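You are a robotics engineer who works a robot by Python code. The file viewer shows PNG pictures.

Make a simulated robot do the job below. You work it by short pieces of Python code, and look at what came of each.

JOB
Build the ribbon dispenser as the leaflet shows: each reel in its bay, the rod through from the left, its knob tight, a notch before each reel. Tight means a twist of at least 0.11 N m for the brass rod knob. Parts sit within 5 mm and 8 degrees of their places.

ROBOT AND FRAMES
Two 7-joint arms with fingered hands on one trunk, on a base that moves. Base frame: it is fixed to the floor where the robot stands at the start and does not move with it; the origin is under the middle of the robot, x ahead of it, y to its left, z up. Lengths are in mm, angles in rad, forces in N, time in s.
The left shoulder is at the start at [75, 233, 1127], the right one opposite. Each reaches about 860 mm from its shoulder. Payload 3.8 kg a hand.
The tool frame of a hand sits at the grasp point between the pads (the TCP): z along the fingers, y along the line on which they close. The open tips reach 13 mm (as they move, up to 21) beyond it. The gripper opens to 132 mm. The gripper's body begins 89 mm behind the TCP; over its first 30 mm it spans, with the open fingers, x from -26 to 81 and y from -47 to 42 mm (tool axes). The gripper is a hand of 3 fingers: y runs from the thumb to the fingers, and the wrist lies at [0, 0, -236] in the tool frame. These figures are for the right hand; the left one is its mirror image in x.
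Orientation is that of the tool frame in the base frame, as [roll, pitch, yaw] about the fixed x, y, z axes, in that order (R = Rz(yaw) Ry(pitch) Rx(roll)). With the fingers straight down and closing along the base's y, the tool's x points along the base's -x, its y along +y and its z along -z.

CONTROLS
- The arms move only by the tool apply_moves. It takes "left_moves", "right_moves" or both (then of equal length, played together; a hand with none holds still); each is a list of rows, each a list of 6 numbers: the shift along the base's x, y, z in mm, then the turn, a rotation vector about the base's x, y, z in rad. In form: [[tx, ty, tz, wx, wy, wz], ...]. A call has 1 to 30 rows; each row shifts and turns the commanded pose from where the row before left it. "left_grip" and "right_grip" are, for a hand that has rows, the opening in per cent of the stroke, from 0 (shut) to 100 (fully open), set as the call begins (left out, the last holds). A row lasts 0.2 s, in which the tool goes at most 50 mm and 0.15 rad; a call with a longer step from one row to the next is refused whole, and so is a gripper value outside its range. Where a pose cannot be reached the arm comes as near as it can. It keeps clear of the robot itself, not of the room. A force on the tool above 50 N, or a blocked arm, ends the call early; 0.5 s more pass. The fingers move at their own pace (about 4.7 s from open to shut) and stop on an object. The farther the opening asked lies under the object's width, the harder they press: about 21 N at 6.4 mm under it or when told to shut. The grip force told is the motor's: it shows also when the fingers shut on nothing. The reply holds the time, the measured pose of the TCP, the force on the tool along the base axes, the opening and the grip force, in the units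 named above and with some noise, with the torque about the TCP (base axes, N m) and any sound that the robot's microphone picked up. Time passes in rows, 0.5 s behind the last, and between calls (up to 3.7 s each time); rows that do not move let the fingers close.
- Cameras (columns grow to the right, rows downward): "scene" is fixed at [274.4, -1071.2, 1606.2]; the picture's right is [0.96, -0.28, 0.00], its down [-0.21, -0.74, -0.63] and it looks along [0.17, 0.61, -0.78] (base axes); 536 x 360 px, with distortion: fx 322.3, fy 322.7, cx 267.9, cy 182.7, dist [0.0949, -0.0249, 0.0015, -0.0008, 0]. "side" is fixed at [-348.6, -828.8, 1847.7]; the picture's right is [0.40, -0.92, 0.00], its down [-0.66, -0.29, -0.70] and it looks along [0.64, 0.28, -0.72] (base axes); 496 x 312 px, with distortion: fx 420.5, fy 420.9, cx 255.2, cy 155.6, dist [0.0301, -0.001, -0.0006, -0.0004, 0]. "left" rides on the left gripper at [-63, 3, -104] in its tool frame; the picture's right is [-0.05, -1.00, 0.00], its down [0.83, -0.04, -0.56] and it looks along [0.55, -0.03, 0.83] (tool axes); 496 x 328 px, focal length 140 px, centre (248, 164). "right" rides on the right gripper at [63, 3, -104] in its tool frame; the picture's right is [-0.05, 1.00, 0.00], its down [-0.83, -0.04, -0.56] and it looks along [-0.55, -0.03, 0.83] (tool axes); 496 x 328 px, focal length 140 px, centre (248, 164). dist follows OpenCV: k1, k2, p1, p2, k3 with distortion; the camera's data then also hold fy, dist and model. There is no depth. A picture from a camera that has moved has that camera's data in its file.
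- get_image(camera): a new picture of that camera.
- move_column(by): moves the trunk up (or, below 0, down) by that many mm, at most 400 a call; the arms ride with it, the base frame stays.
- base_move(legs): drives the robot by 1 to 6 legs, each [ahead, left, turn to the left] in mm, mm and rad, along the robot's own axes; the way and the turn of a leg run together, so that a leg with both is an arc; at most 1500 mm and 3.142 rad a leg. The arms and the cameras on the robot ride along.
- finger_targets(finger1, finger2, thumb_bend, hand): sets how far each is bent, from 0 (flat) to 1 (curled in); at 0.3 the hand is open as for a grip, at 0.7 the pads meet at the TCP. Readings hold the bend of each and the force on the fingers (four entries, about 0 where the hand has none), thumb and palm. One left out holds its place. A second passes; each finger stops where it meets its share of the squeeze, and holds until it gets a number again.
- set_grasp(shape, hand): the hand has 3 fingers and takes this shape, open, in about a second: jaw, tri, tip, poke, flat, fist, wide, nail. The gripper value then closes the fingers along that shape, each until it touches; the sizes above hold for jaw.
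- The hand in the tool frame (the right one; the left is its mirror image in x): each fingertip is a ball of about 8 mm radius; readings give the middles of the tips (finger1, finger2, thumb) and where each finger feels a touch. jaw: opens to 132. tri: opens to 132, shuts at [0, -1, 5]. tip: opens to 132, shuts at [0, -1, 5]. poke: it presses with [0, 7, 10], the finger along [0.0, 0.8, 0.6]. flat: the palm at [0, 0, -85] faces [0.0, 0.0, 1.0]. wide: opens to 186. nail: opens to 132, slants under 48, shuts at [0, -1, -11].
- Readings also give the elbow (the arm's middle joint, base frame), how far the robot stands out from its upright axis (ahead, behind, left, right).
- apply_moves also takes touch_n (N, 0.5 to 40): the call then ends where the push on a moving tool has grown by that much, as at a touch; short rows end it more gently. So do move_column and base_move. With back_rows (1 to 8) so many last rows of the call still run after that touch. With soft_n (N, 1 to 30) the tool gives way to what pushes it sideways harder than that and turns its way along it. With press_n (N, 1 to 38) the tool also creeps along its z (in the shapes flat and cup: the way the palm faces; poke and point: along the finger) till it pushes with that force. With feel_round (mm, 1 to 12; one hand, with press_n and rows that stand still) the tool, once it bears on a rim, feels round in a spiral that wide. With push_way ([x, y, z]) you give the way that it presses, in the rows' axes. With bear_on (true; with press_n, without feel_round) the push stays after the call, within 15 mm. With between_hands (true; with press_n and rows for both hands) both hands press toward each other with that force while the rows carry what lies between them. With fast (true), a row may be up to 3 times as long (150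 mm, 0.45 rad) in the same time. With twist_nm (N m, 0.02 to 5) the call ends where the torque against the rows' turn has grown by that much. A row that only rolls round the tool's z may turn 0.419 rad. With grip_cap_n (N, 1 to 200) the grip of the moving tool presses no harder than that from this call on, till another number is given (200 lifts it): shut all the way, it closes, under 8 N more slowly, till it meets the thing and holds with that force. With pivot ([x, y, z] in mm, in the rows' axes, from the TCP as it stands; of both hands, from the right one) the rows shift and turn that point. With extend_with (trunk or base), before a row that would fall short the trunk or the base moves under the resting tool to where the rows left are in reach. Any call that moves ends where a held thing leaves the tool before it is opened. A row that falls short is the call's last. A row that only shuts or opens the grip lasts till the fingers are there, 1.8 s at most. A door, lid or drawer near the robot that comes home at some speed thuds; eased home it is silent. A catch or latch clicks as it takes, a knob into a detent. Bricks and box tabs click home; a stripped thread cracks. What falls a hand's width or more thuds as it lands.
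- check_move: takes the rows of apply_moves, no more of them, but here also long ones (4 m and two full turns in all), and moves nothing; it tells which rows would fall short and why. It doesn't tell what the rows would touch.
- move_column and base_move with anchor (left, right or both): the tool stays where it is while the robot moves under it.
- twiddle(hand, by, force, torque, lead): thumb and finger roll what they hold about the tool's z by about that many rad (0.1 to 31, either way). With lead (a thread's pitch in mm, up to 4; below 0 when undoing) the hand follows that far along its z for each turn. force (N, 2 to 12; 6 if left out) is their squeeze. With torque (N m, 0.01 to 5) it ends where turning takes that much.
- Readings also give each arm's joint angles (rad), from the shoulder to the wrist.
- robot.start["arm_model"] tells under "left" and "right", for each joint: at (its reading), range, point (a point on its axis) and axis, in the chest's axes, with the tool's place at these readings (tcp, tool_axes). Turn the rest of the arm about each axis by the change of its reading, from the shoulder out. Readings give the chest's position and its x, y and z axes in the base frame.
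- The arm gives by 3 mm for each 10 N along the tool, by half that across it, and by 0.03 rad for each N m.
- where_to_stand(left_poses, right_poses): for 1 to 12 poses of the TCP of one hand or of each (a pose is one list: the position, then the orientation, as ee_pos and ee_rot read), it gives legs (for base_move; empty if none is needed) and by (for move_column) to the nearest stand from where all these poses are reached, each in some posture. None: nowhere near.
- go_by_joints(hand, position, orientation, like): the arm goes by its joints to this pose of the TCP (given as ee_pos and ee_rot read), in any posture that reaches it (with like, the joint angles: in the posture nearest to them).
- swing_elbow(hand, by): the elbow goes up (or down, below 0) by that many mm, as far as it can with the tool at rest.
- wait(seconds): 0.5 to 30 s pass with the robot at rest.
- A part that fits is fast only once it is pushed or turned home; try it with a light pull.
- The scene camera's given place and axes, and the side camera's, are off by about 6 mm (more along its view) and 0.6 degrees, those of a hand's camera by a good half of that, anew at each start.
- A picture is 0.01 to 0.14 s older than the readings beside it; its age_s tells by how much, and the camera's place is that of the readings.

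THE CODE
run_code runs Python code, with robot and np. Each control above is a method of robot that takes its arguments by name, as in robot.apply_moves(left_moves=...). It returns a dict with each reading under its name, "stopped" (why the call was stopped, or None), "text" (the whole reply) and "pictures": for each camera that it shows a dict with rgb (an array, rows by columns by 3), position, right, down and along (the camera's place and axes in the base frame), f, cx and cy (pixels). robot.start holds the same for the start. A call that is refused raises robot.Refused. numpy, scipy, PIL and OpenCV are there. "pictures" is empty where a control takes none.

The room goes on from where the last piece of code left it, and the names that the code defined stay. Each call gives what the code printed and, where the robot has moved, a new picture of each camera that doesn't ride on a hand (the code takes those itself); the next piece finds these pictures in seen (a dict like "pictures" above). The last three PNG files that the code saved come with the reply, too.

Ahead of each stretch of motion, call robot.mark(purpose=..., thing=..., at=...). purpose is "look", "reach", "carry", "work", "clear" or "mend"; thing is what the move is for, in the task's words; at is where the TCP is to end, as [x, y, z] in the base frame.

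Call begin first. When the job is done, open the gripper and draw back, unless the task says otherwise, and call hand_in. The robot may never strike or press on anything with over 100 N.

Request:
begin()

```text
The code runs in /workdir/runs/start0.
time: 0.0
left_ee_pos: [439.2, -19.7, 1025.4]
left_ee_rot: [-3.141, 0.0, -3.141]
left_wrist_force: [-0.2, 0.8, 0.5]
left_wrist_torque: [-0.02, 0.03, -0.03]
left_width: 131.8
left_grasp_force: 0.0
left_shape: jaw
left_bend: [0.3, 0.3, 0.3]
left_finger forces: [0.0, 0.0, 0.1, 0.0, 0.0, 0.0]
left_fingertips: [[-12.0, 74.1, 5.4], [12.1, 74.3, 5.6], [-0.6, -74.4, 3.3]]
left_joint angles: [2.183, 0.691, -1.255, 1.658, -1.269, 1.669, -0.098]
left_elbow: [381.3, 272.7, 1221.2]
right_ee_pos: [275.7, -343.6, 1100.3]
right_ee_rot: [3.14, 0.0, 3.141]
right_wrist_force: [0.4, 0.9, -0.2]
right_wrist_torque: [0.03, 0.04, 0.01]
right_width: 132.2
right_grasp_force: 0.1
right_shape: jaw
right_bend: [0.3, 0.3, 0.3]
right_finger forces: [0.0, 0.1, 0.1, 0.1, 0.0, 0.0]
right_fingertips: [[12.2, 74.2, 5.4], [-12.3, 74.2, 4.8], [0.5, -76.2, 3.8]]
right_joint angles: [0.182, 1.829, 0.974, 2.187, -0.89, 1.99, 2.539]
right_elbow: [107.6, -548.7, 1197.8]
trunk travel left (down, up): [-410.0, 71.0]
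robot x, y, heading: [0.4, -1.9, 0.002]
stands out: [526.0, 280.0, 327.0, 618.0]
chest position: [29.3, 1.0, 1112.2]
chest axes: [[0.9248, 0.0, -0.3805], [0.0, 1.0, 0.0], [0.3805, 0.0, 0.9248]]
at 0 s; pictures: scene, side
```

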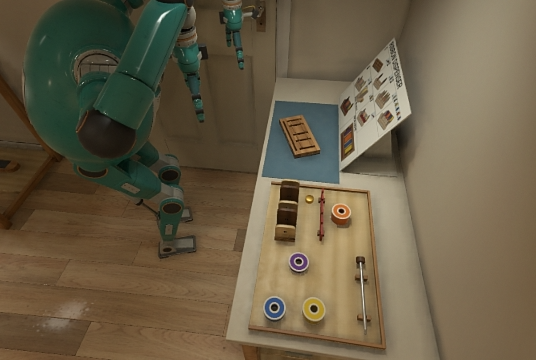

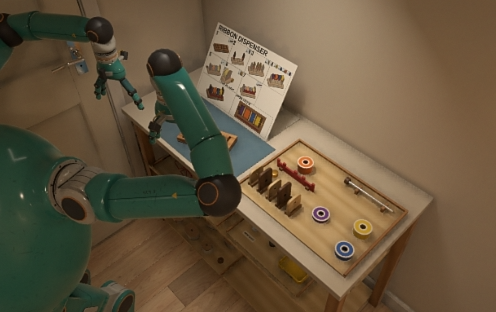

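```python
import cv2, json
from PIL import Image
print(robot.start.keys())
for k,v in robot.start.items():
    if k not in('pictures','text'): print(k, v)
def up(img,s,name,box=None):
    a=img if box is None else img[box[1]:box[3],box[0]:box[2]]
    Image.fromarray(cv2.resize(a,None,fx=s,fy=s,interpolation=cv2.INTER_CUBIC)).save(name)
P={}
for c in ['scene','side','left','right']:
    r=robot.get_image(camera=c)
    print(r.keys())
    P[c]=r['pictures'][c]
    print({k:v for k,v in P[c].items() if k!='rgb'})
up(P['left']['rgb'],3,'l.png');up(P['right']['rgb'],3,'r.png');up(P['side']['rgb'],8,'s.png',(185,10,315,150))
```

```text
dict_keys(['stopped', 'text', 'time', 'left_ee_pos', 'left_ee_rot', 'left_wrist_force', 'left_wrist_torque', 'left_width', 'left_grasp_force', 'left_shape', 'left_bend', 'left_finger forces', 'left_fingertips', 'left_joint angles', 'left_elbow', 'right_ee_pos', 'right_ee_rot', 'right_wrist_force', 'right_wrist_torque', 'right_width', 'right_grasp_force', 'right_shape', 'right_bend', 'right_finger forces', 'right_fingertips', 'right_joint angles', 'right_elbow', 'trunk travel left (down, up)', 'robot x, y, heading', 'stands out', 'chest position', 'chest axes', 'pictures', 'arm_model'])
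stopped None
time 0.0
left_ee_pos [439.2, -19.7, 1025.4]
left_ee_rot [-3.141, 0.0, -3.141]
left_wrist_force [-0.2, 0.8, 0.5]
left_wrist_torque [-0.02, 0.03, -0.03]
left_width 131.8
left_grasp_force 0.0
left_shape jaw
left_bend [0.3, 0.3, 0.3]
left_finger forces [0.0, 0.0, 0.1, 0.0, 0.0, 0.0]
left_fingertips [[-12.0, 74.1, 5.4], [12.1, 74.3, 5.6], [-0.6, -74.4, 3.3]]
left_joint angles [2.183, 0.691, -1.255, 1.658, -1.269, 1.669, -0.098]
left_elbow [381.3, 272.7, 1221.2]
right_ee_pos [275.7, -343.6, 1100.3]
right_ee_rot [3.14, 0.0, 3.141]
right_wrist_force [0.4, 0.9, -0.2]
right_wrist_torque [0.03, 0.04, 0.01]
right_width 132.2
right_grasp_force 0.1
right_shape jaw
right_bend [0.3, 0.3, 0.3]
right_finger forces [0.0, 0.1, 0.1, 0.1, 0.0, 0.0]
right_fingertips [[12.2, 74.2, 5.4], [-12.3, 74.2, 4.8], [0.5, -76.2, 3.8]]
right_joint angles [0.182, 1.829, 0.974, 2.187, -0.89, 1.99, 2.539]
right_elbow [107.6, -548.7, 1197.8]
trunk travel left (down, up) [-410.0, 71.0]
robot x, y, heading [0.4, -1.9, 0.002]
stands out [526.0, 280.0, 327.0, 618.0]
chest position [29.3, 1.0, 1112.2]
chest axes [[0.9248, 0.0, -0.3805], [0.0, 1.0, 0.0], [0.3805, 0.0, 0.9248]]
arm_model {'left': {'at': [2.18376, 0.69185, -1.25576, 1.65789, -1.26868, 1.66871, -0.09739], 'range': [[-1.15192, 2.96706], [-0.40143, 2.56563], [-2.56563, 2.56563], [0.03491, 2.51327], [-2.86234, 2.86234], [-2.00713, 2.00713], [-3.00197, 3.00197]], 'point': [[20.0, 173.9, 0.0], [36.7, 233.4, 30.7], [109.8, 253.5, 90.7], [283.9, 271.5, 236.2], [311.5, 180.8, 267.1], [322.1, -19.6, 292.9], [343.0, -19.6, 242.0]], 'axis': [[0.0, -0.9553, -0.2955], [-0.5753, -0.2417, 0.7814], [-0.756, -0.2078, -0.6208], [0.6438, -0.0639, -0.7626], [-0.0525, 0.9905, -0.1273], [0.9204, 0.0975, 0.3786], [-0.3805, 0.0001, 0.9248]], 'slides': [False, False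, False, False, False, False, False], 'tcp': [412.0, -19.7, 74.3], 'tool_axes': [[-0.9248, -0.0002, -0.3805], [-0.0001, 1.0, -0.0002], [0.3805, -0.0001, -0.9248]]}, 'right': {'at': [0.18186, 1.8298, 0.97442, 2.18707, -0.89082, 1.9895, 2.53945], 'range': [[-1.15192, 2.96706], [-0.40143, 2.56563], [-2.56563, 2.56563], [0.03491, 2.51327], [-2.86234, 2.86234], [-2.00713, 2.00713], [-3.00197, 3.00197]], 'point': [[20.0, -173.9, 0.0], [23.7, -242.8, 0.3], [24.4, -336.3, 25.1], [38.0, -547.4, 109.2], [76.0, -495.0, 185.1], [141.6, -342.6, 301.0], [162.6, -342.7, 250.2]], 'axis': [[0.0, -0.9553, 0.2955], [-0.9835, -0.0535, -0.1728], [0.0074, -0.9665, 0.2567], [-0.9152, 0.0968, 0.3911], [0.3244, 0.7527, 0.5729], [-0.7612, 0.5673, -0.3142], [0.3811, -0.0007, -0.9246]], 'slides': [False, False, False, False, False, False, False], 'tcp': [231.7, -342.8, 82.5], 'tool_axes': [[-0.9246, 0.0011, -0.3811], [0.0013, 1.0, -0.0002], [0.3811, -0.0007, -0.9246]]}}
dict_keys(['stopped', 'text', 'taken', 'pictures'])
{'position': array([  274.4, -1071.2,  1606.2]), 'right': array([ 0.961 , -0.2765,  0.    ]), 'down': array([-0.2144, -0.7449, -0.6318]), 'along': array([ 0.1747,  0.6071, -0.7751]), 'f': 322.3, 'cx': 267.9, 'cy': 182.7, 'fy': 322.7, 'dist': array([ 0.0949, -0.0249,  0.0015, -0.0008,  0.    ]), 'model': 'radial', 'age_s': 0.021}
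dict_keys(['stopped', 'text', 'taken', 'pictures'])
{'position': array([-348.6, -828.8, 1847.7]), 'right': array([ 0.3997, -0.9167,  0.    ]), 'down': array([-0.6587, -0.2872, -0.6954]), 'along': array([ 0.6375,  0.2779, -0.7186]), 'f': 420.5, 'cx': 255.2, 'cy': 155.6, 'fy': 420.9, 'dist': array([ 0.0301, -0.001 , -0.0006, -0.0004,  0.    ]), 'model': 'radial', 'age_s': 0.021}
dict_keys(['stopped', 'text', 'taken', 'pictures'])
{'position': array([ 501.4,  -16.6, 1127.2]), 'right': array([ 0.0507, -0.9987,  0.0011]), 'down': array([-0.8308, -0.0416,  0.5551]), 'along': array([-0.5543, -0.0291, -0.8318]), 'f': 140.1, 'cx': 248.0, 'cy': 164.0, 'age_s': 0.024}
dict_keys(['stopped', 'text', 'taken', 'pictures'])
{'position': array([ 212.8, -340.2, 1204. ]), 'right': array([ 0.0522,  0.9986, -0.002 ]), 'down': array([ 0.8296, -0.0422,  0.5568]), 'along': array([ 0.5559, -0.0307, -0.8307]), 'f': 140.1, 'cx': 248.0, 'cy': 164.0, 'age_s': 0.045}
at 0 s; pictures: l.png, r.png, s.png
```

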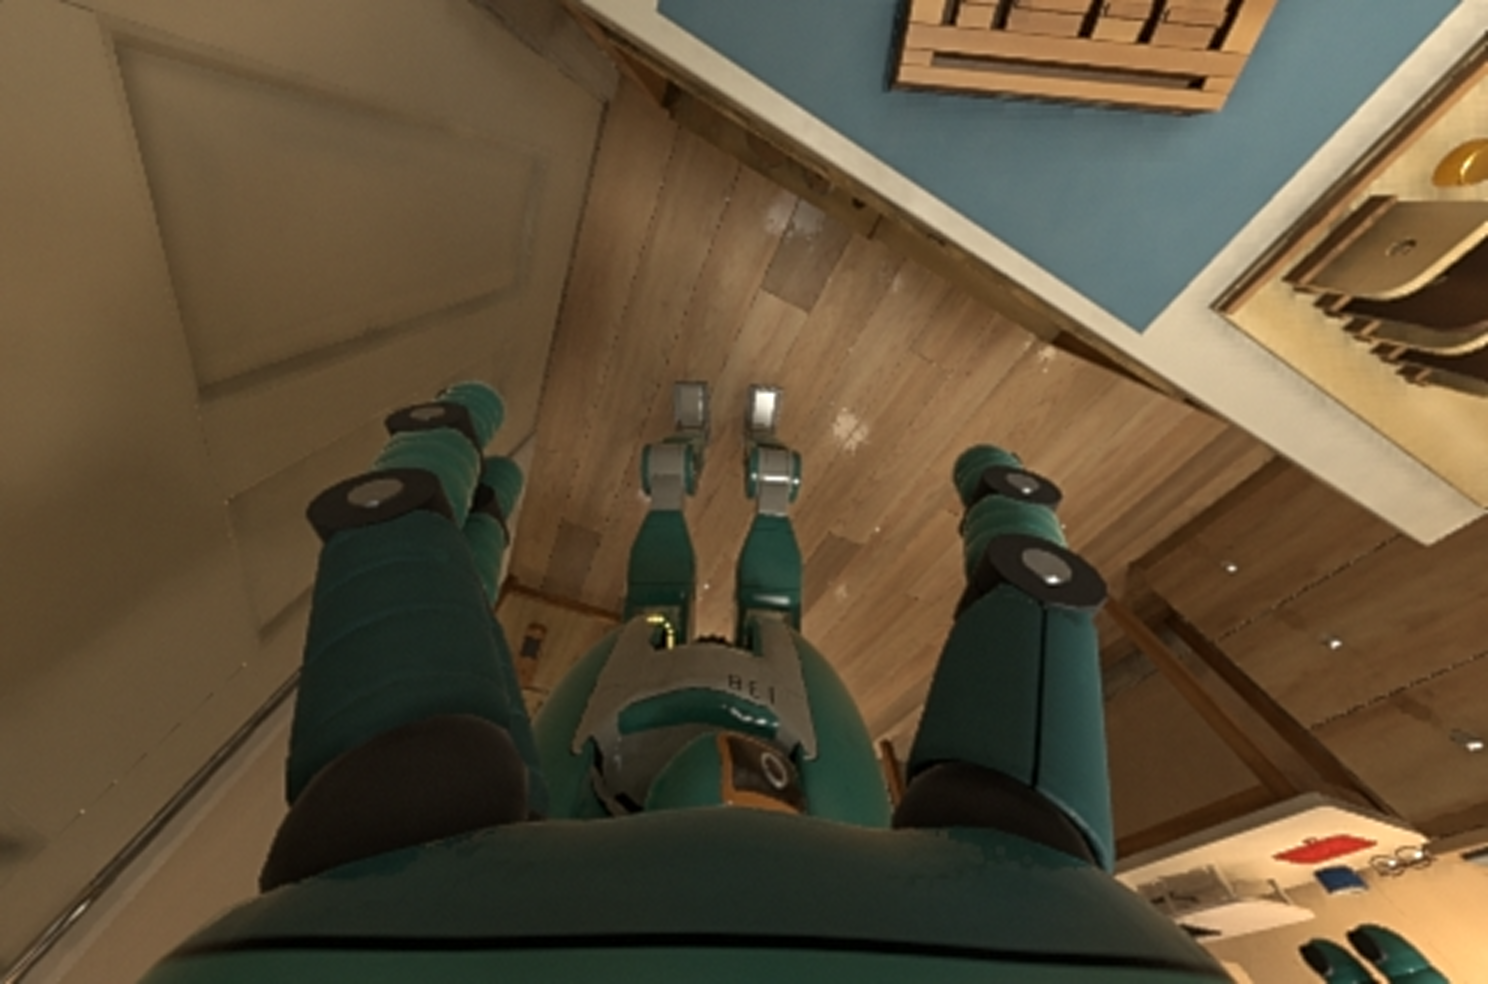

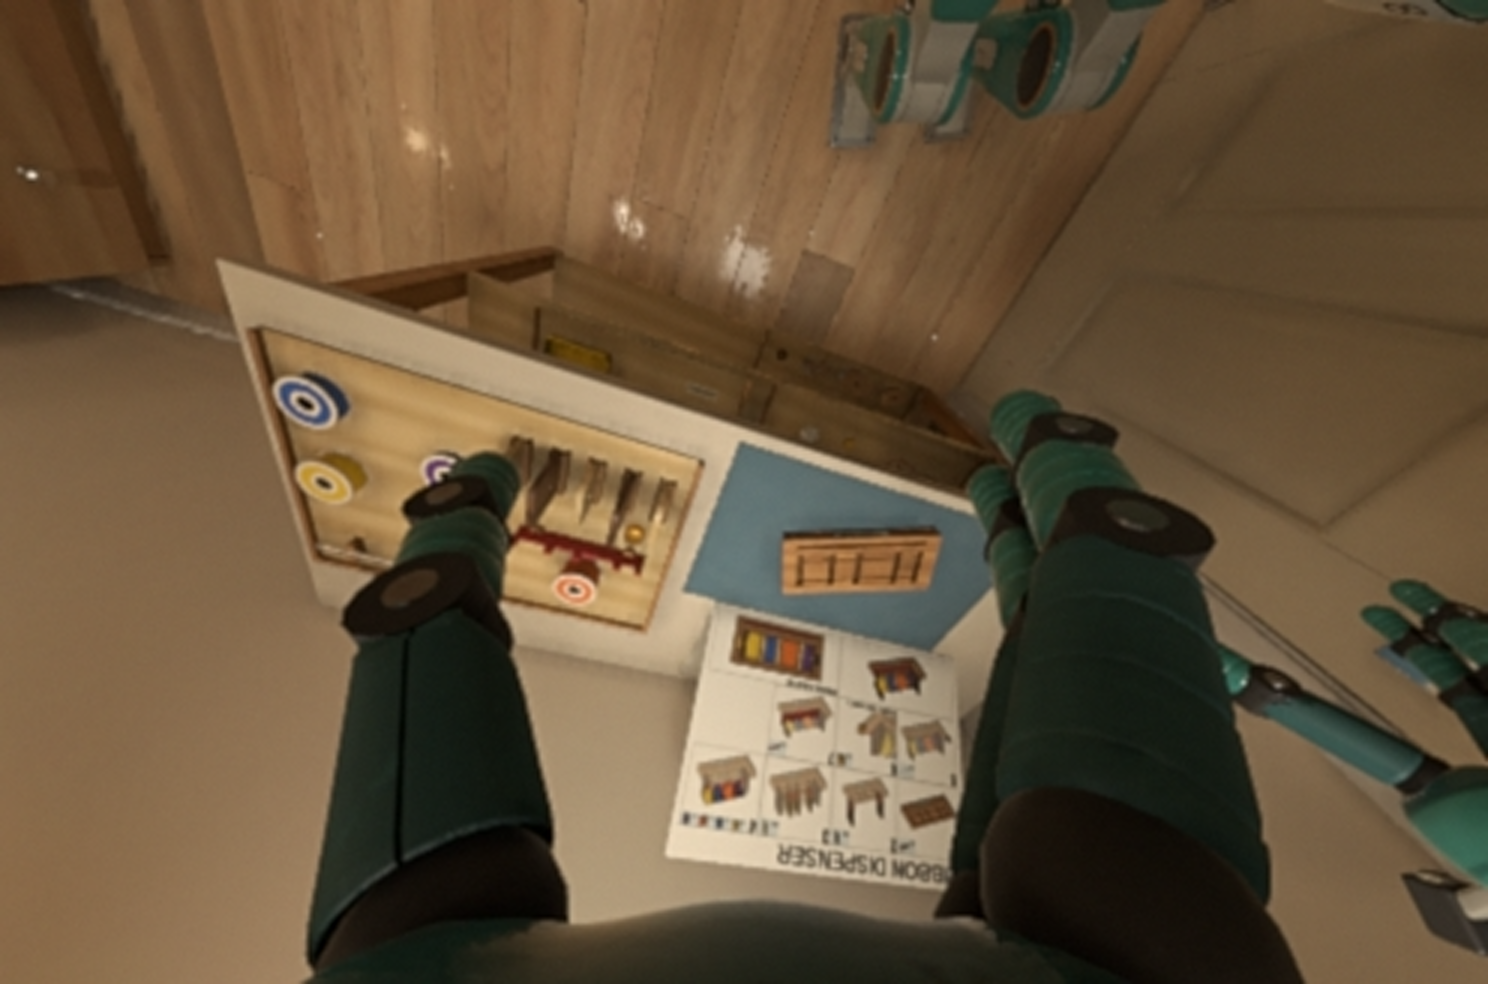

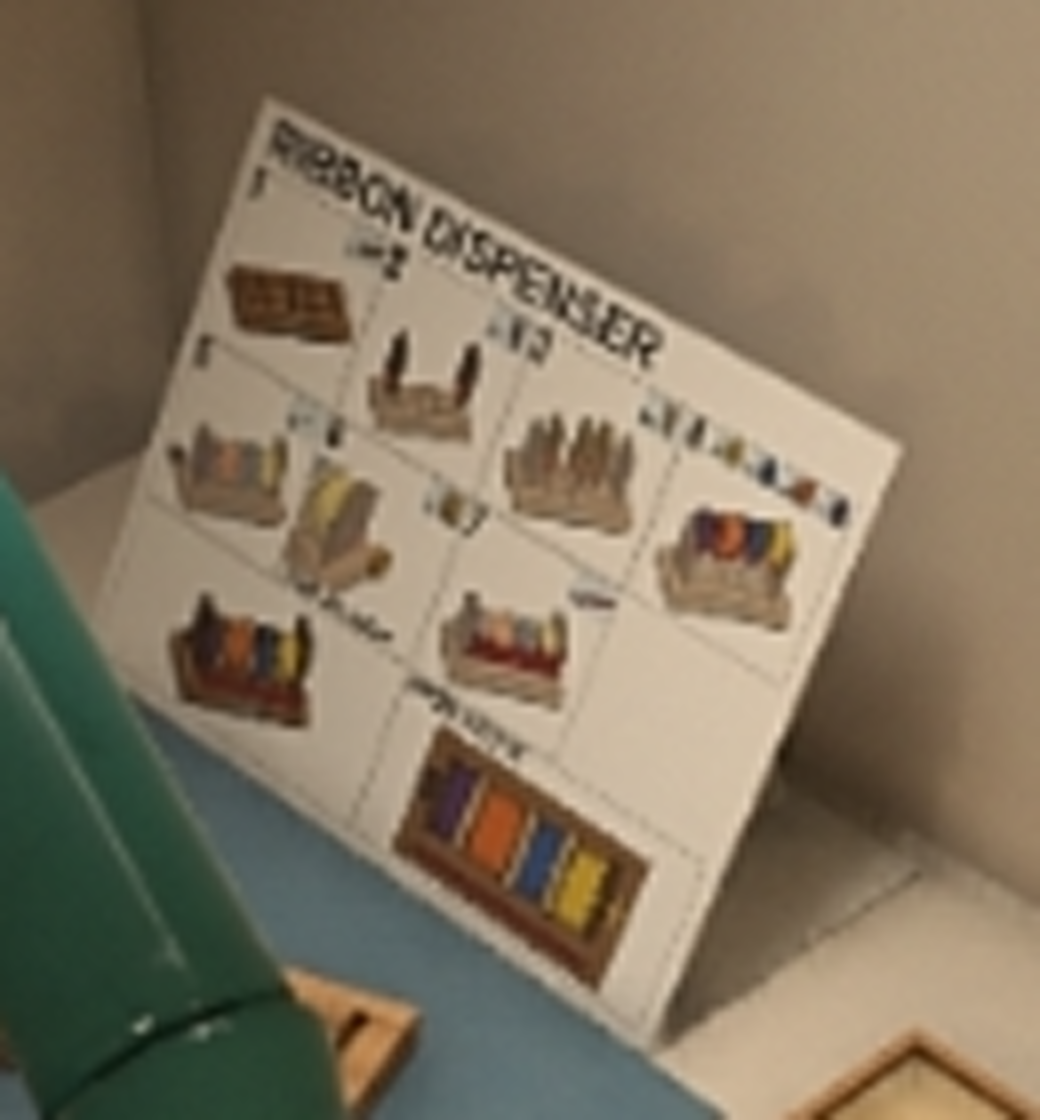

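```python
def grab(c,n=8):
    acc=None
    for i in range(n):
        p=robot.get_image(camera=c)['pictures'][c]
        a=p['rgb'].astype(np.float32)
        acc=a if acc is None else acc+a
    p=dict(p); p['rgb']=(acc/n).round().clip(0,255).astype(np.uint8); return p
def up(img,s,name,box=None,grid=0,gamma=1.0):
    if box is None: box=(0,0,img.shape[1],img.shape[0])
    a=img[box[1]:box[3],box[0]:box[2]]
    if gamma!=1: a=(255*(a/255.)**gamma).astype(np.uint8)
    b=cv2.resize(a,None,fx=s,fy=s,interpolation=cv2.INTER_CUBIC)
    if grid:
        for x in range((box[0]//grid+1)*grid,box[2],grid):
            X=int((x-box[0]+.5)*s); cv2.line(b,(X,0),(X,10),(0,255,0),1); cv2.putText(b,str(x),(X-12,24),0,0.42,(0,255,0),1)
            for y in range((box[1]//grid+1)*grid,box[3],grid):
                cv2.circle(b,(X,int((y-box[1]+.5)*s)),1,(0,255,0),-1)
        for y in range((box[1]//grid+1)*grid,box[3],grid):
            Y=int((y-box[1]+.5)*s); cv2.line(b,(0,Y),(10,Y),(0,255,0),1); cv2.putText(b,str(y),(12,Y+4),0,0.42,(0,255,0),1)
    Image.fromarray(b).save(name); return b
import time
t=time.time()
P0={c:grab(c,12) for c in ['scene','side','left','right']}
print(time.time()-t)
up(P0['scene']['rgb'],7,'a.png',(220,170,400,360),10)
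up(P0['side']['rgb'],7,'b.png',(230,130,420,285),10)
up(P0['scene']['rgb'],8,'c.png',(260,30,420,185),10)
```

```text
12.568909883499146
at 0 s; pictures: a.png, b.png, c.png
```

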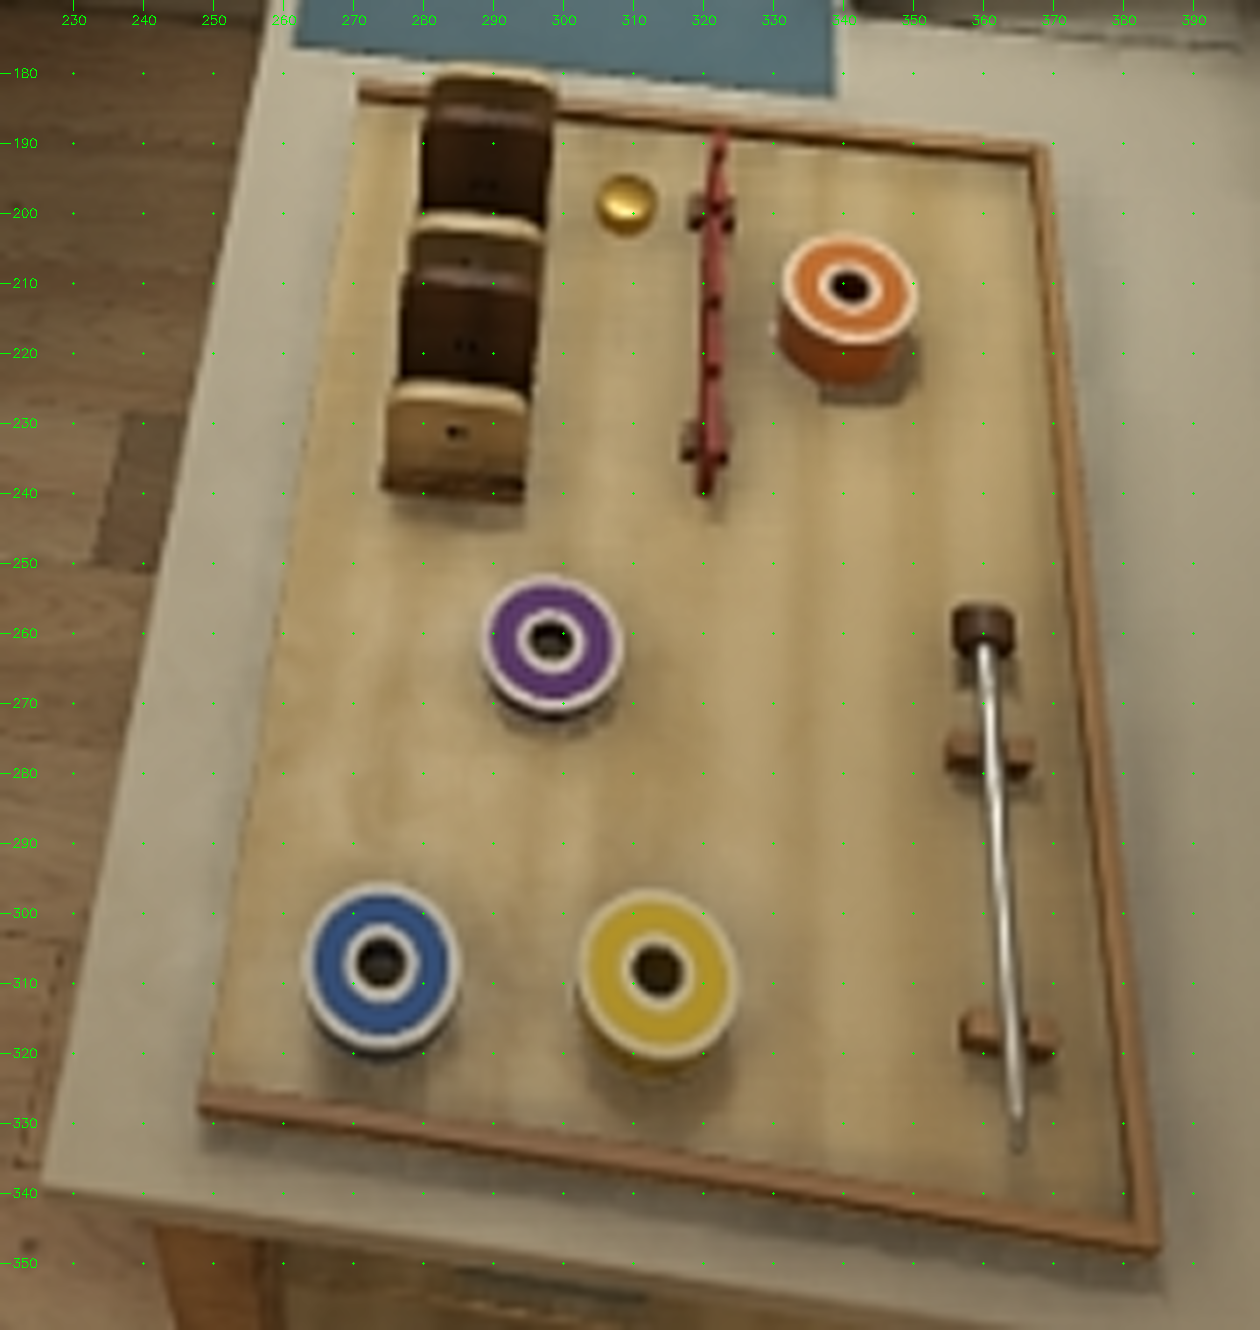

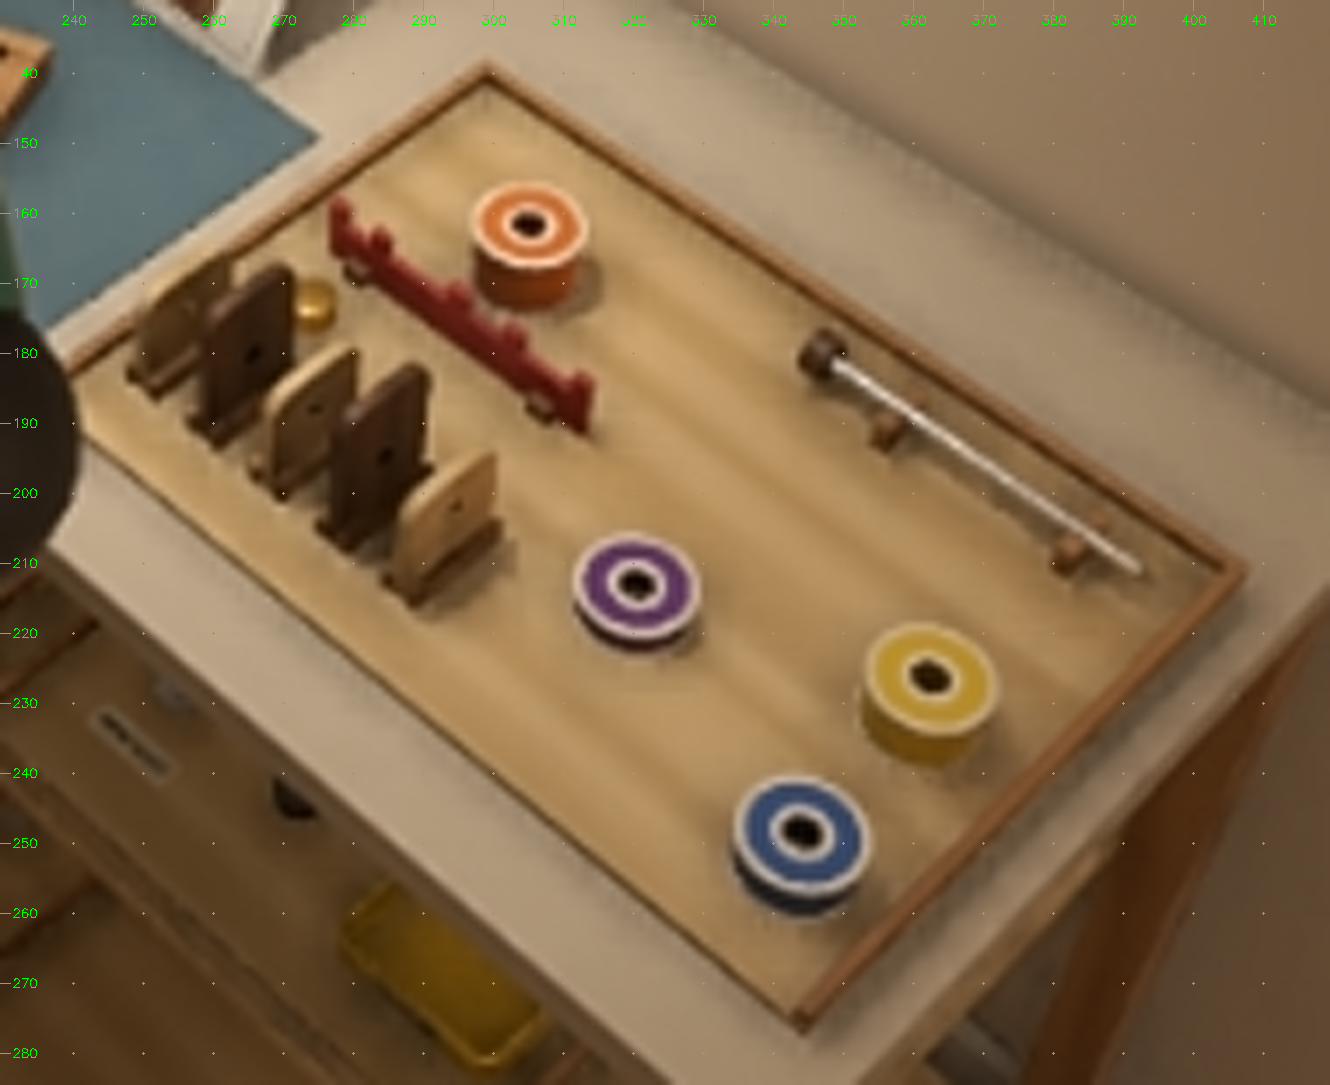

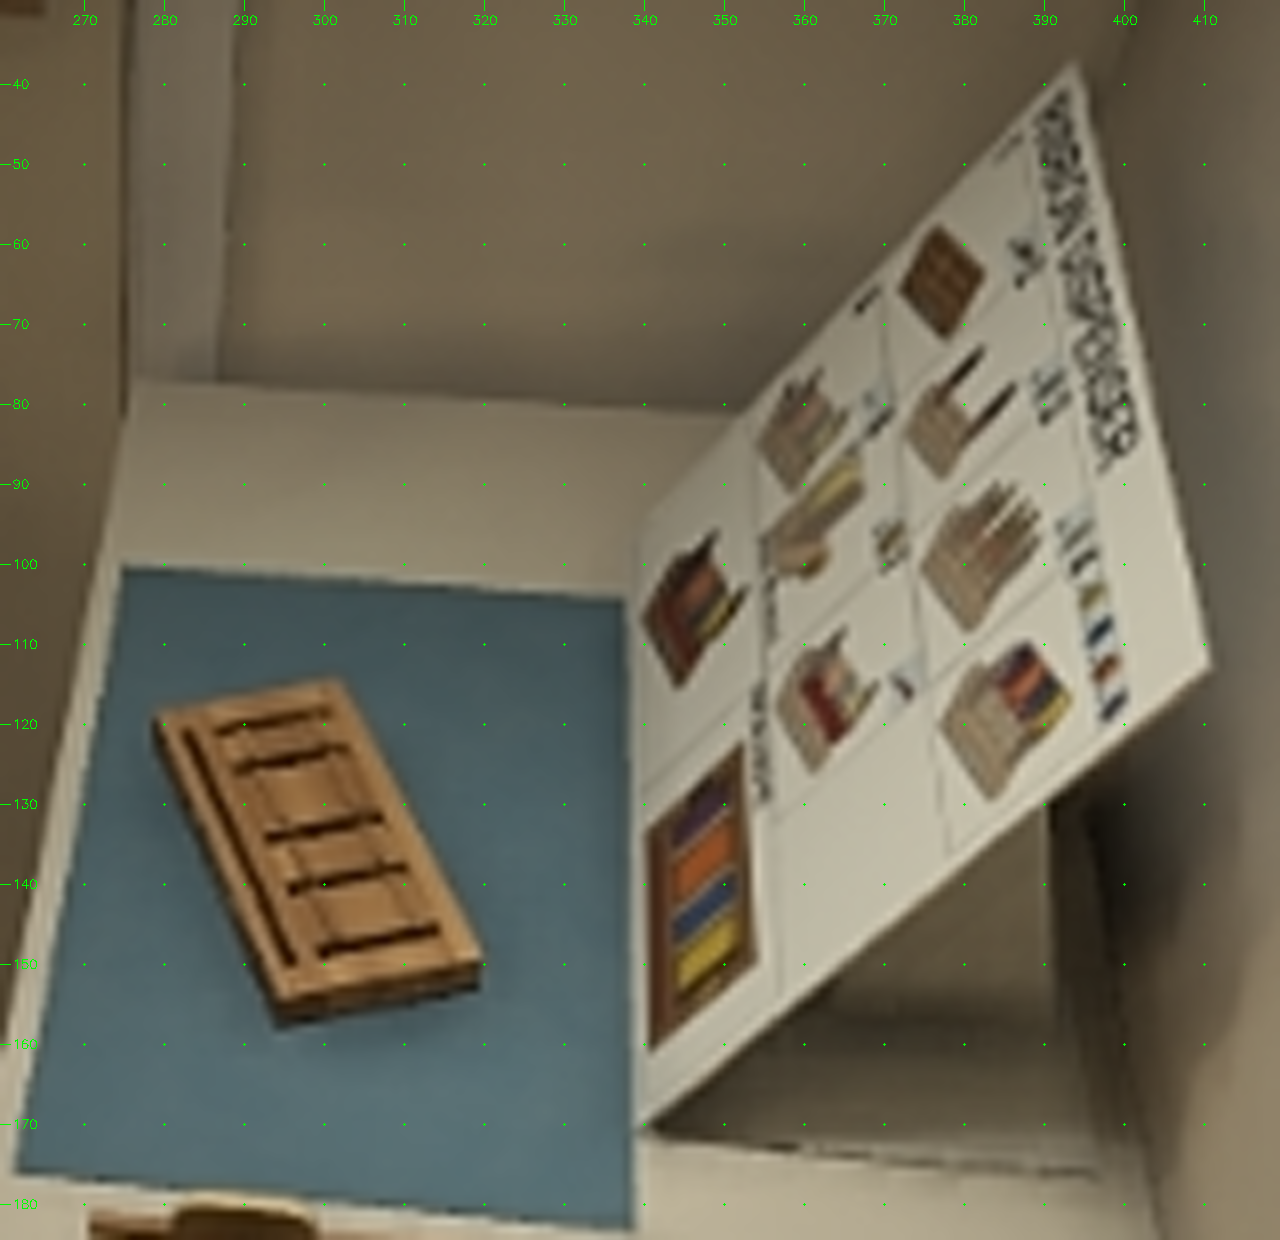

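```python
from scipy.spatial.transform import Rotation as Rot
from scipy.optimize import least_squares
np.set_printoptions(precision=2,suppress=True,linewidth=150)
def Kof(p): return np.array([[p['f'],0,p['cx']],[0,p.get('fy',p['f']),p['cy']],[0,0,1.]])
def Rof(p):
    M=np.array([p['right'],p['down'],p['along']],float).T
    u,s,vt=np.linalg.svd(M); return u@vt
def ray(p,uv):
    n=cv2.undistortPoints(np.array([[uv]],float),Kof(p),np.array(p.get('dist',np.zeros(5)),float))[0,0]
    d=Rof(p)@np.array([n[0],n[1],1]); return np.array(p['position'],float),d/np.linalg.norm(d)
def proj(p,X):
    X=np.atleast_2d(np.array(X,float)); c=(X-p['position'])@Rof(p)
    return cv2.projectPoints(c,np.zeros(3),np.zeros(3),Kof(p),np.array(p.get('dist',np.zeros(5)),float))[0][:,0]
def onz(p,uv,z):
    o,d=ray(p,uv); return o+d*(z-o[2])/d[2]
def tri(obs):
    A=np.zeros((3,3));b=np.zeros(3)
    for p,uv in obs:
        o,d=ray(p,uv); M=np.eye(3)-np.outer(d,d);A+=M;b+=M@o
    X=np.linalg.solve(A,b)
    return X,[ (proj(p,X)[0]-uv).round(1) for p,uv in obs]
def A(x,y): return (220+x/7-.5,170+y/7-.5)
def B(x,y): return (230+x/7-.5,130+y/7-.5)
def C(x,y): return (260+x/8-.5,30+y/8-.5)
pts={'orange':(A(850,287),B(529,224)),'purple':(A(551,639),B(636,584)),'blue':(A(381,963),B(801,832)),'yellow':(A(658,971),B(930,677)),
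'knob':(A(627,203),B(313,304)),'rodhead':(A(984,628),B(821,354)),'rodtip':(A(1018,1150),B(1141,572)),'trayBL':(A(1043,149),B(487,65)),'trayBR':(A(1155,1243),B(1243,570)),'trayFR':(A(201,1100),B(801,1022)),
'mat':(A(835,97),B(319,137)),'hole5':(A(457,432),B(457,506)),'hole4':(A(466,346),B(385,455)),'hole3':(A(470,262),B(315,409)),'hole2':(A(484,186),B(254,354)),'barL':(A(720,131),B(337,199))}
for k,(a,b) in pts.items(): print(k,*tri([(P0['scene'],a),(P0['side'],b)]))
up(P0['side']['rgb'],9,'a.png',(185,10,315,150),10)
up(P0['right']['rgb'][::-1,::-1].copy(),10,'b.png',(165,25,285,135))
up(P0['right']['rgb'],6,'c.png',(70,90,330,220),10)
```

```text
orange [ 651.7  -584.58  768.56] [array([ 0.1, -0.2]), array([0.1, 0.2])]
purple [ 471.34 -699.4   752.6 ] [array([ 0.1, -0.5]), array([0.2, 0.4])]
blue [ 367.88 -803.75  762.69] [array([ 0.2, -1. ]), array([0.5, 0.7])]
yellow [ 462.49 -835.12  768.25] [array([ 0.1, -1.1]), array([0.6, 0.7])]
knob [ 582.47 -496.    740.53] [array([ 0., -0.]), array([0., 0.])]
rodhead [ 643.16 -740.46  749.18] [array([ 0.1, -0.5]), array([0.2, 0.4])]
rodtip [ 567.08 -914.15  751.7 ] [array([ 0.1, -3.6]), array([1.7, 1.9])]
trayBL [ 789.58 -516.06  733.37] [array([-0. ,  0.1]), array([-0. , -0.1])]
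trayBR [ 600.02 -954.13  739.82] [array([ 0. , -1.6]), array([0.8, 0.8])]
trayFR [ 294.25 -825.8   744.41] [array([ 0.1, -0.6]), array([0.3, 0.4])]
mat [ 714.63 -447.59  718.4 ] [array([ 0. , -0.1]), array([0. , 0.1])]
hole5 [ 457.3  -615.34  783.83] [array([ 0.1, -0.4]), array([0.2, 0.3])]
hole4 [ 475.05 -573.82  779.81] [array([ 0.1, -0.3]), array([0.1, 0.3])]
hole3 [ 490.27 -532.39  777.87] [array([-0. ,  0.1]), array([-0., -0.])]
hole2 [ 510.   -493.33  777.62] [array([ 0. , -0.1]), array([0. , 0.1])]
barL [ 627.86 -489.69  771.44] [array([-0. ,  0.1]), array([-0. , -0.1])]
at 0 s; pictures: a.png, b.png, c.png
```

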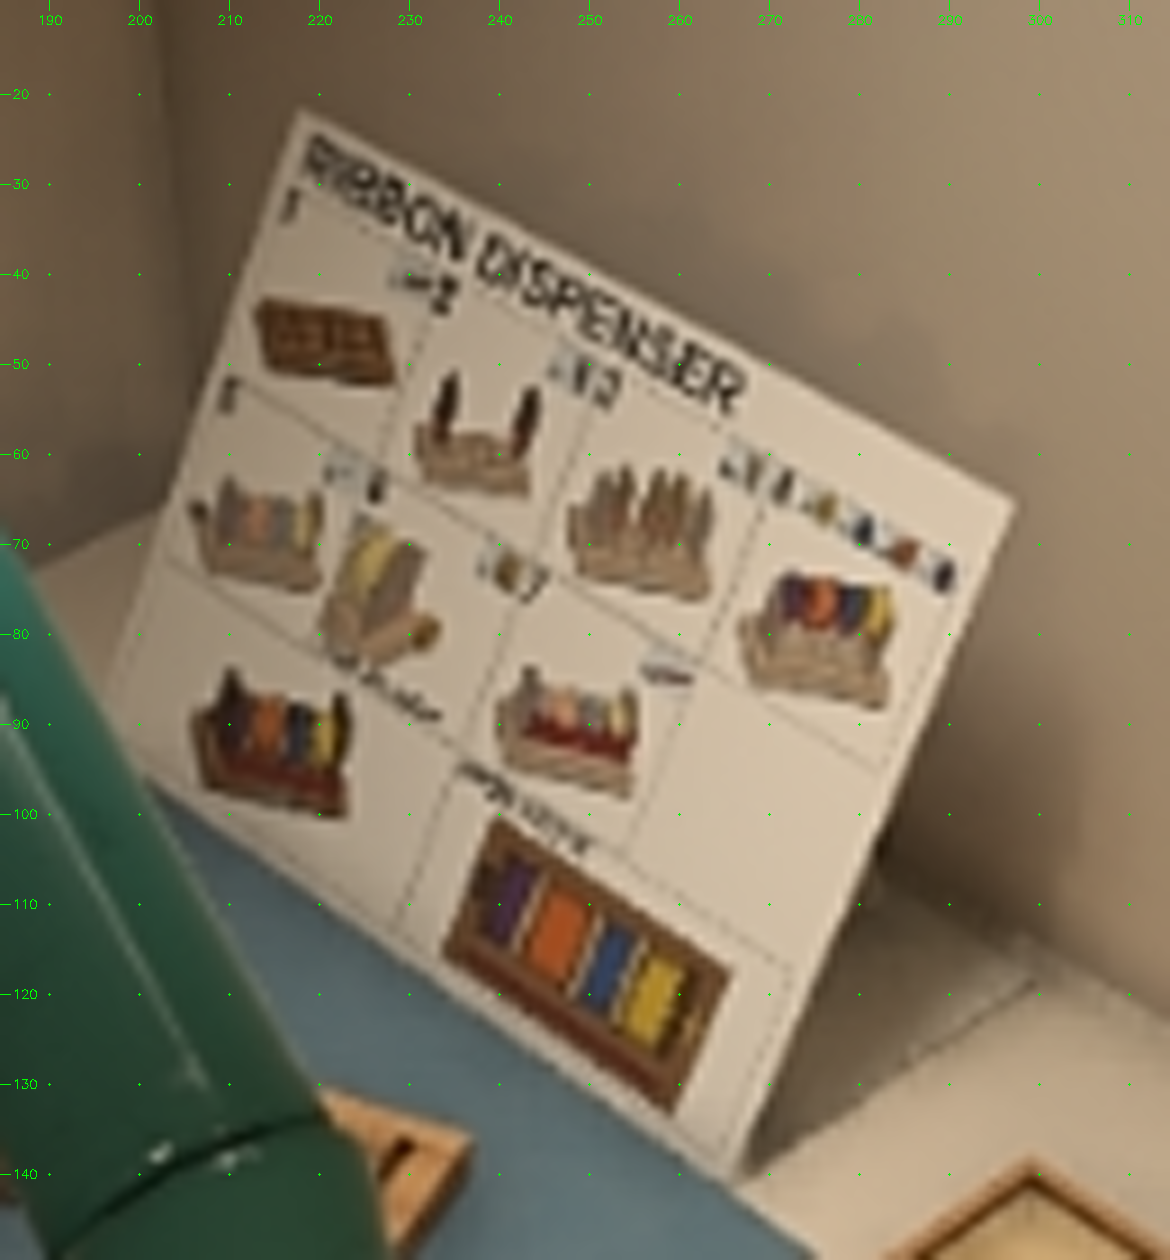

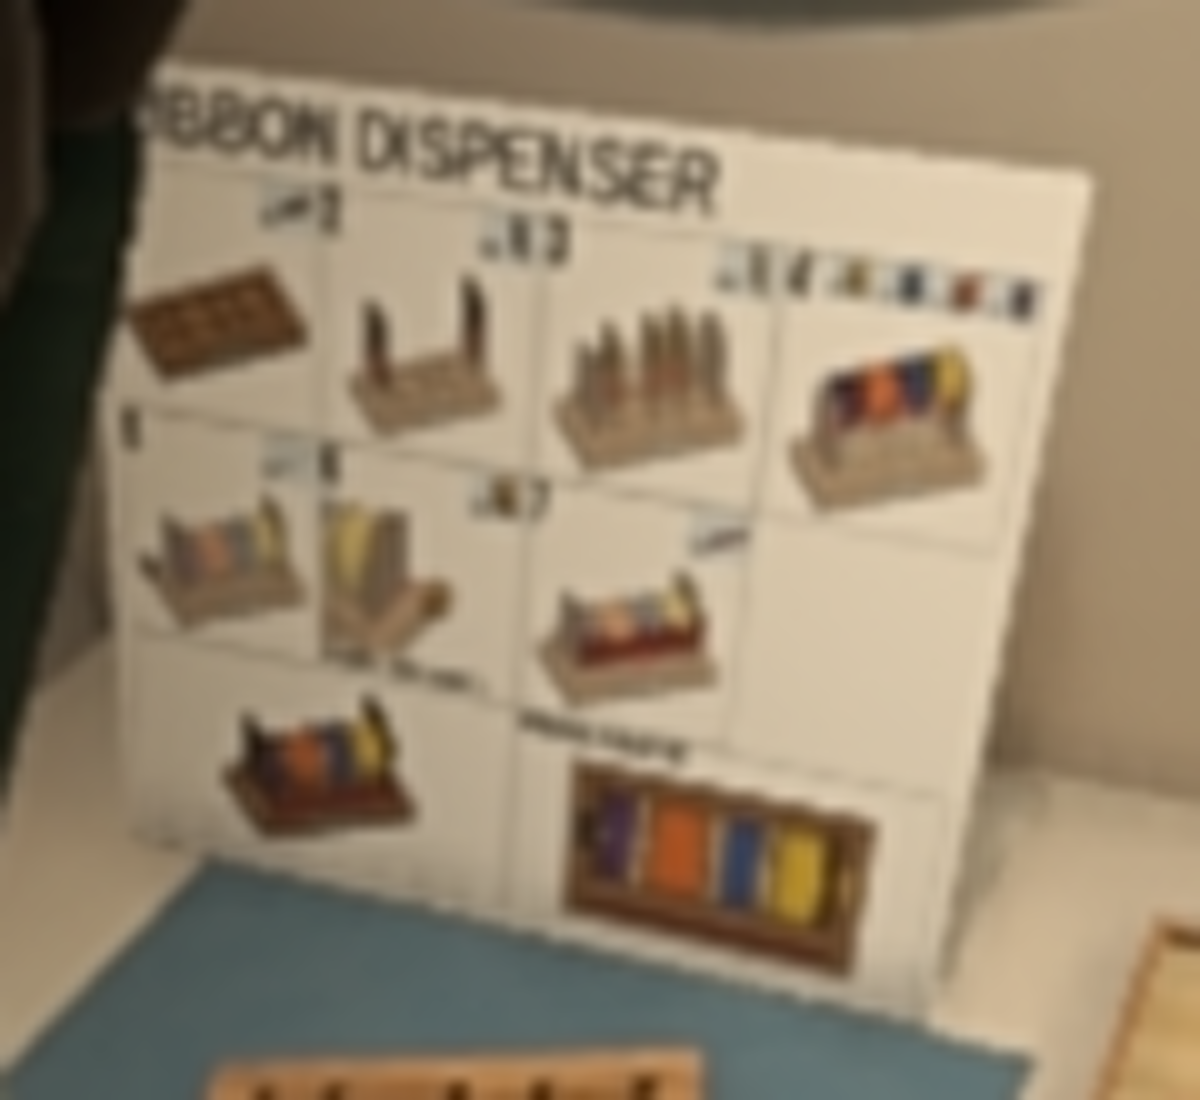

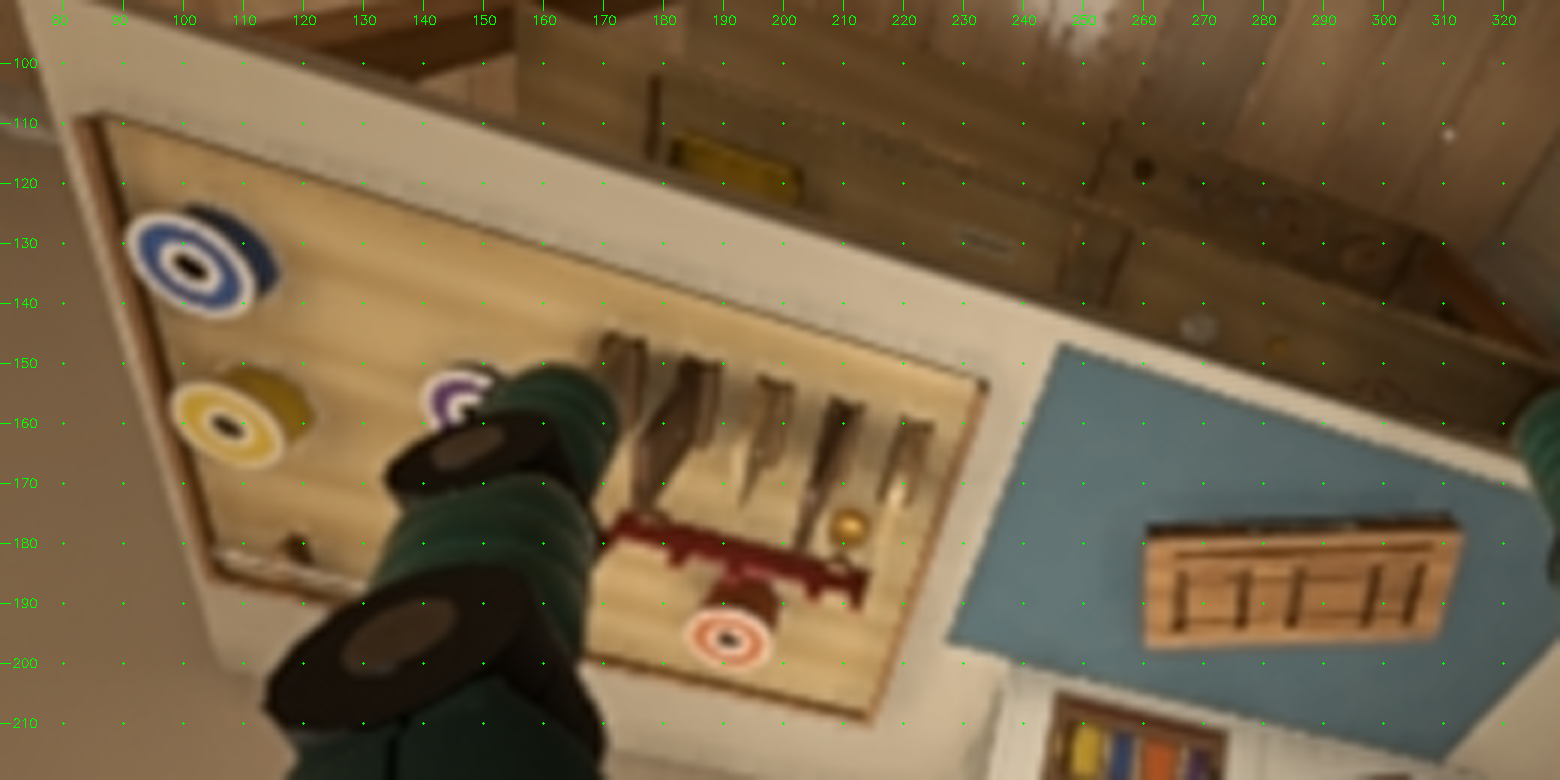

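```python
def D(x,y): return (70+x/6-.5,90+y/6-.5)
for k,d in {'orange':D(729,639),'blue':D(191,267),'yellow':D(228,426),'knob':D(849,527),'mat':D(946,640)}.items():
    a,b=pts[k]; print(k,*tri([(P0['scene'],a),(P0['side'],b),(P0['right'],d)]))
for k,(c,d) in {'FL':(C(153,714),D(1464,531)),'BL':(C(338,679),D(1439,637)),'BR':(C(483,961),D(1146,648)),'FR':(C(277,1001),D(1146,537)),'matFR':(C(16,1170),D(1060,343))}.items():
    print(k,*tri([(P0['scene'],c),(P0['right'],d)]))
def rect(p,z,xr,yr,s=4,name=None,grid=20,gamma=1.0):
    # top view: up = +x, left = +y
    W=int((yr[1]-yr[0])*s);H=int((xr[1]-xr[0])*s)
    yy,xx=np.meshgrid(yr[1]-np.arange(W)/s,xr[1]-np.arange(H)/s)
    X=np.stack([xx,yy,np.full_like(xx,z)],-1).reshape(-1,3)
    uv=proj(p,X).reshape(H,W,2).astype(np.float32)
    b=cv2.remap(p['rgb'],uv[...,0],uv[...,1],cv2.INTER_CUBIC)
    if gamma!=1: b=(255*(b/255.)**gamma).astype(np.uint8)
    if grid:
        for x in range(int(np.ceil(xr[0]/grid)*grid),int(xr[1]),grid):
            Y=int((xr[1]-x)*s); cv2.putText(b,str(x),(2,Y+4),0,0.4,(0,255,0),1)
            for y in range(int(np.ceil(yr[0]/grid)*grid),int(yr[1]),grid):
                Xp=int((yr[1]-y)*s); cv2.circle(b,(Xp,Y),1,(0,255,0),-1)
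        for y in range(int(np.ceil(yr[0]/grid)*grid),int(yr[1]),grid):
            cv2.putText(b,str(y),(int((yr[1]-y)*s)-16,12),0,0.4,(0,255,0),1)
    if name: Image.fromarray(b).save(name)
    return b
ims=[rect(P0[c],742,(520,700),(-380,-80),4) for c in ['scene','right']]
Image.fromarray(np.vstack(ims)).save('a.png')
rect(P0['left'],742,(520,700),(-380,-80),4,'b.png')
up(P0['left']['rgb'],7,'c.png',(280,0,496,150),10)
```

```text
orange [ 635.42 -596.36  793.  ] [array([-1.9, -0.5]), array([ 2.4, -0.5]), array([ 1.1, -0.2])]
blue [ 358.93 -808.65  783.54] [array([-2.6, -0.9]), array([ 2.5, -0.1]), array([2. , 0.7])]
yellow [ 450.77 -839.85  791.49] [array([-2.6, -1.1]), array([ 2.6, -0.2]), array([1.7, 0.3])]
knob [ 570.76 -507.01  758.67] [array([-1.6,  0.1]), array([ 1.9, -0.2]), array([1.1, 0.4])]
mat [ 700.   -460.59  739.57] [array([-1.3, -0.2]), array([ 2. , -0.4]), array([ 0.9, -0.2])]
FL [603.8  -85.56 746.27] [array([ 0., -0.]), array([-0., -0.])]
BL [704.25 -86.12 748.8 ] [array([ 0.2, -0.5]), array([-0.3, -0.4])]
BR [ 693.21 -310.07  760.96] [array([ 0.1, -0.3]), array([-0.1, -0.2])]
FR [ 592.13 -307.91  757.09] [array([-0.4,  0.6]), array([0.3, 0.6])]
matFR [ 452.02 -358.75  739.3 ] [array([-1.1,  1. ]), array([0.5, 1.3])]
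at 0 s; pictures: a.png, b.png, c.png
```

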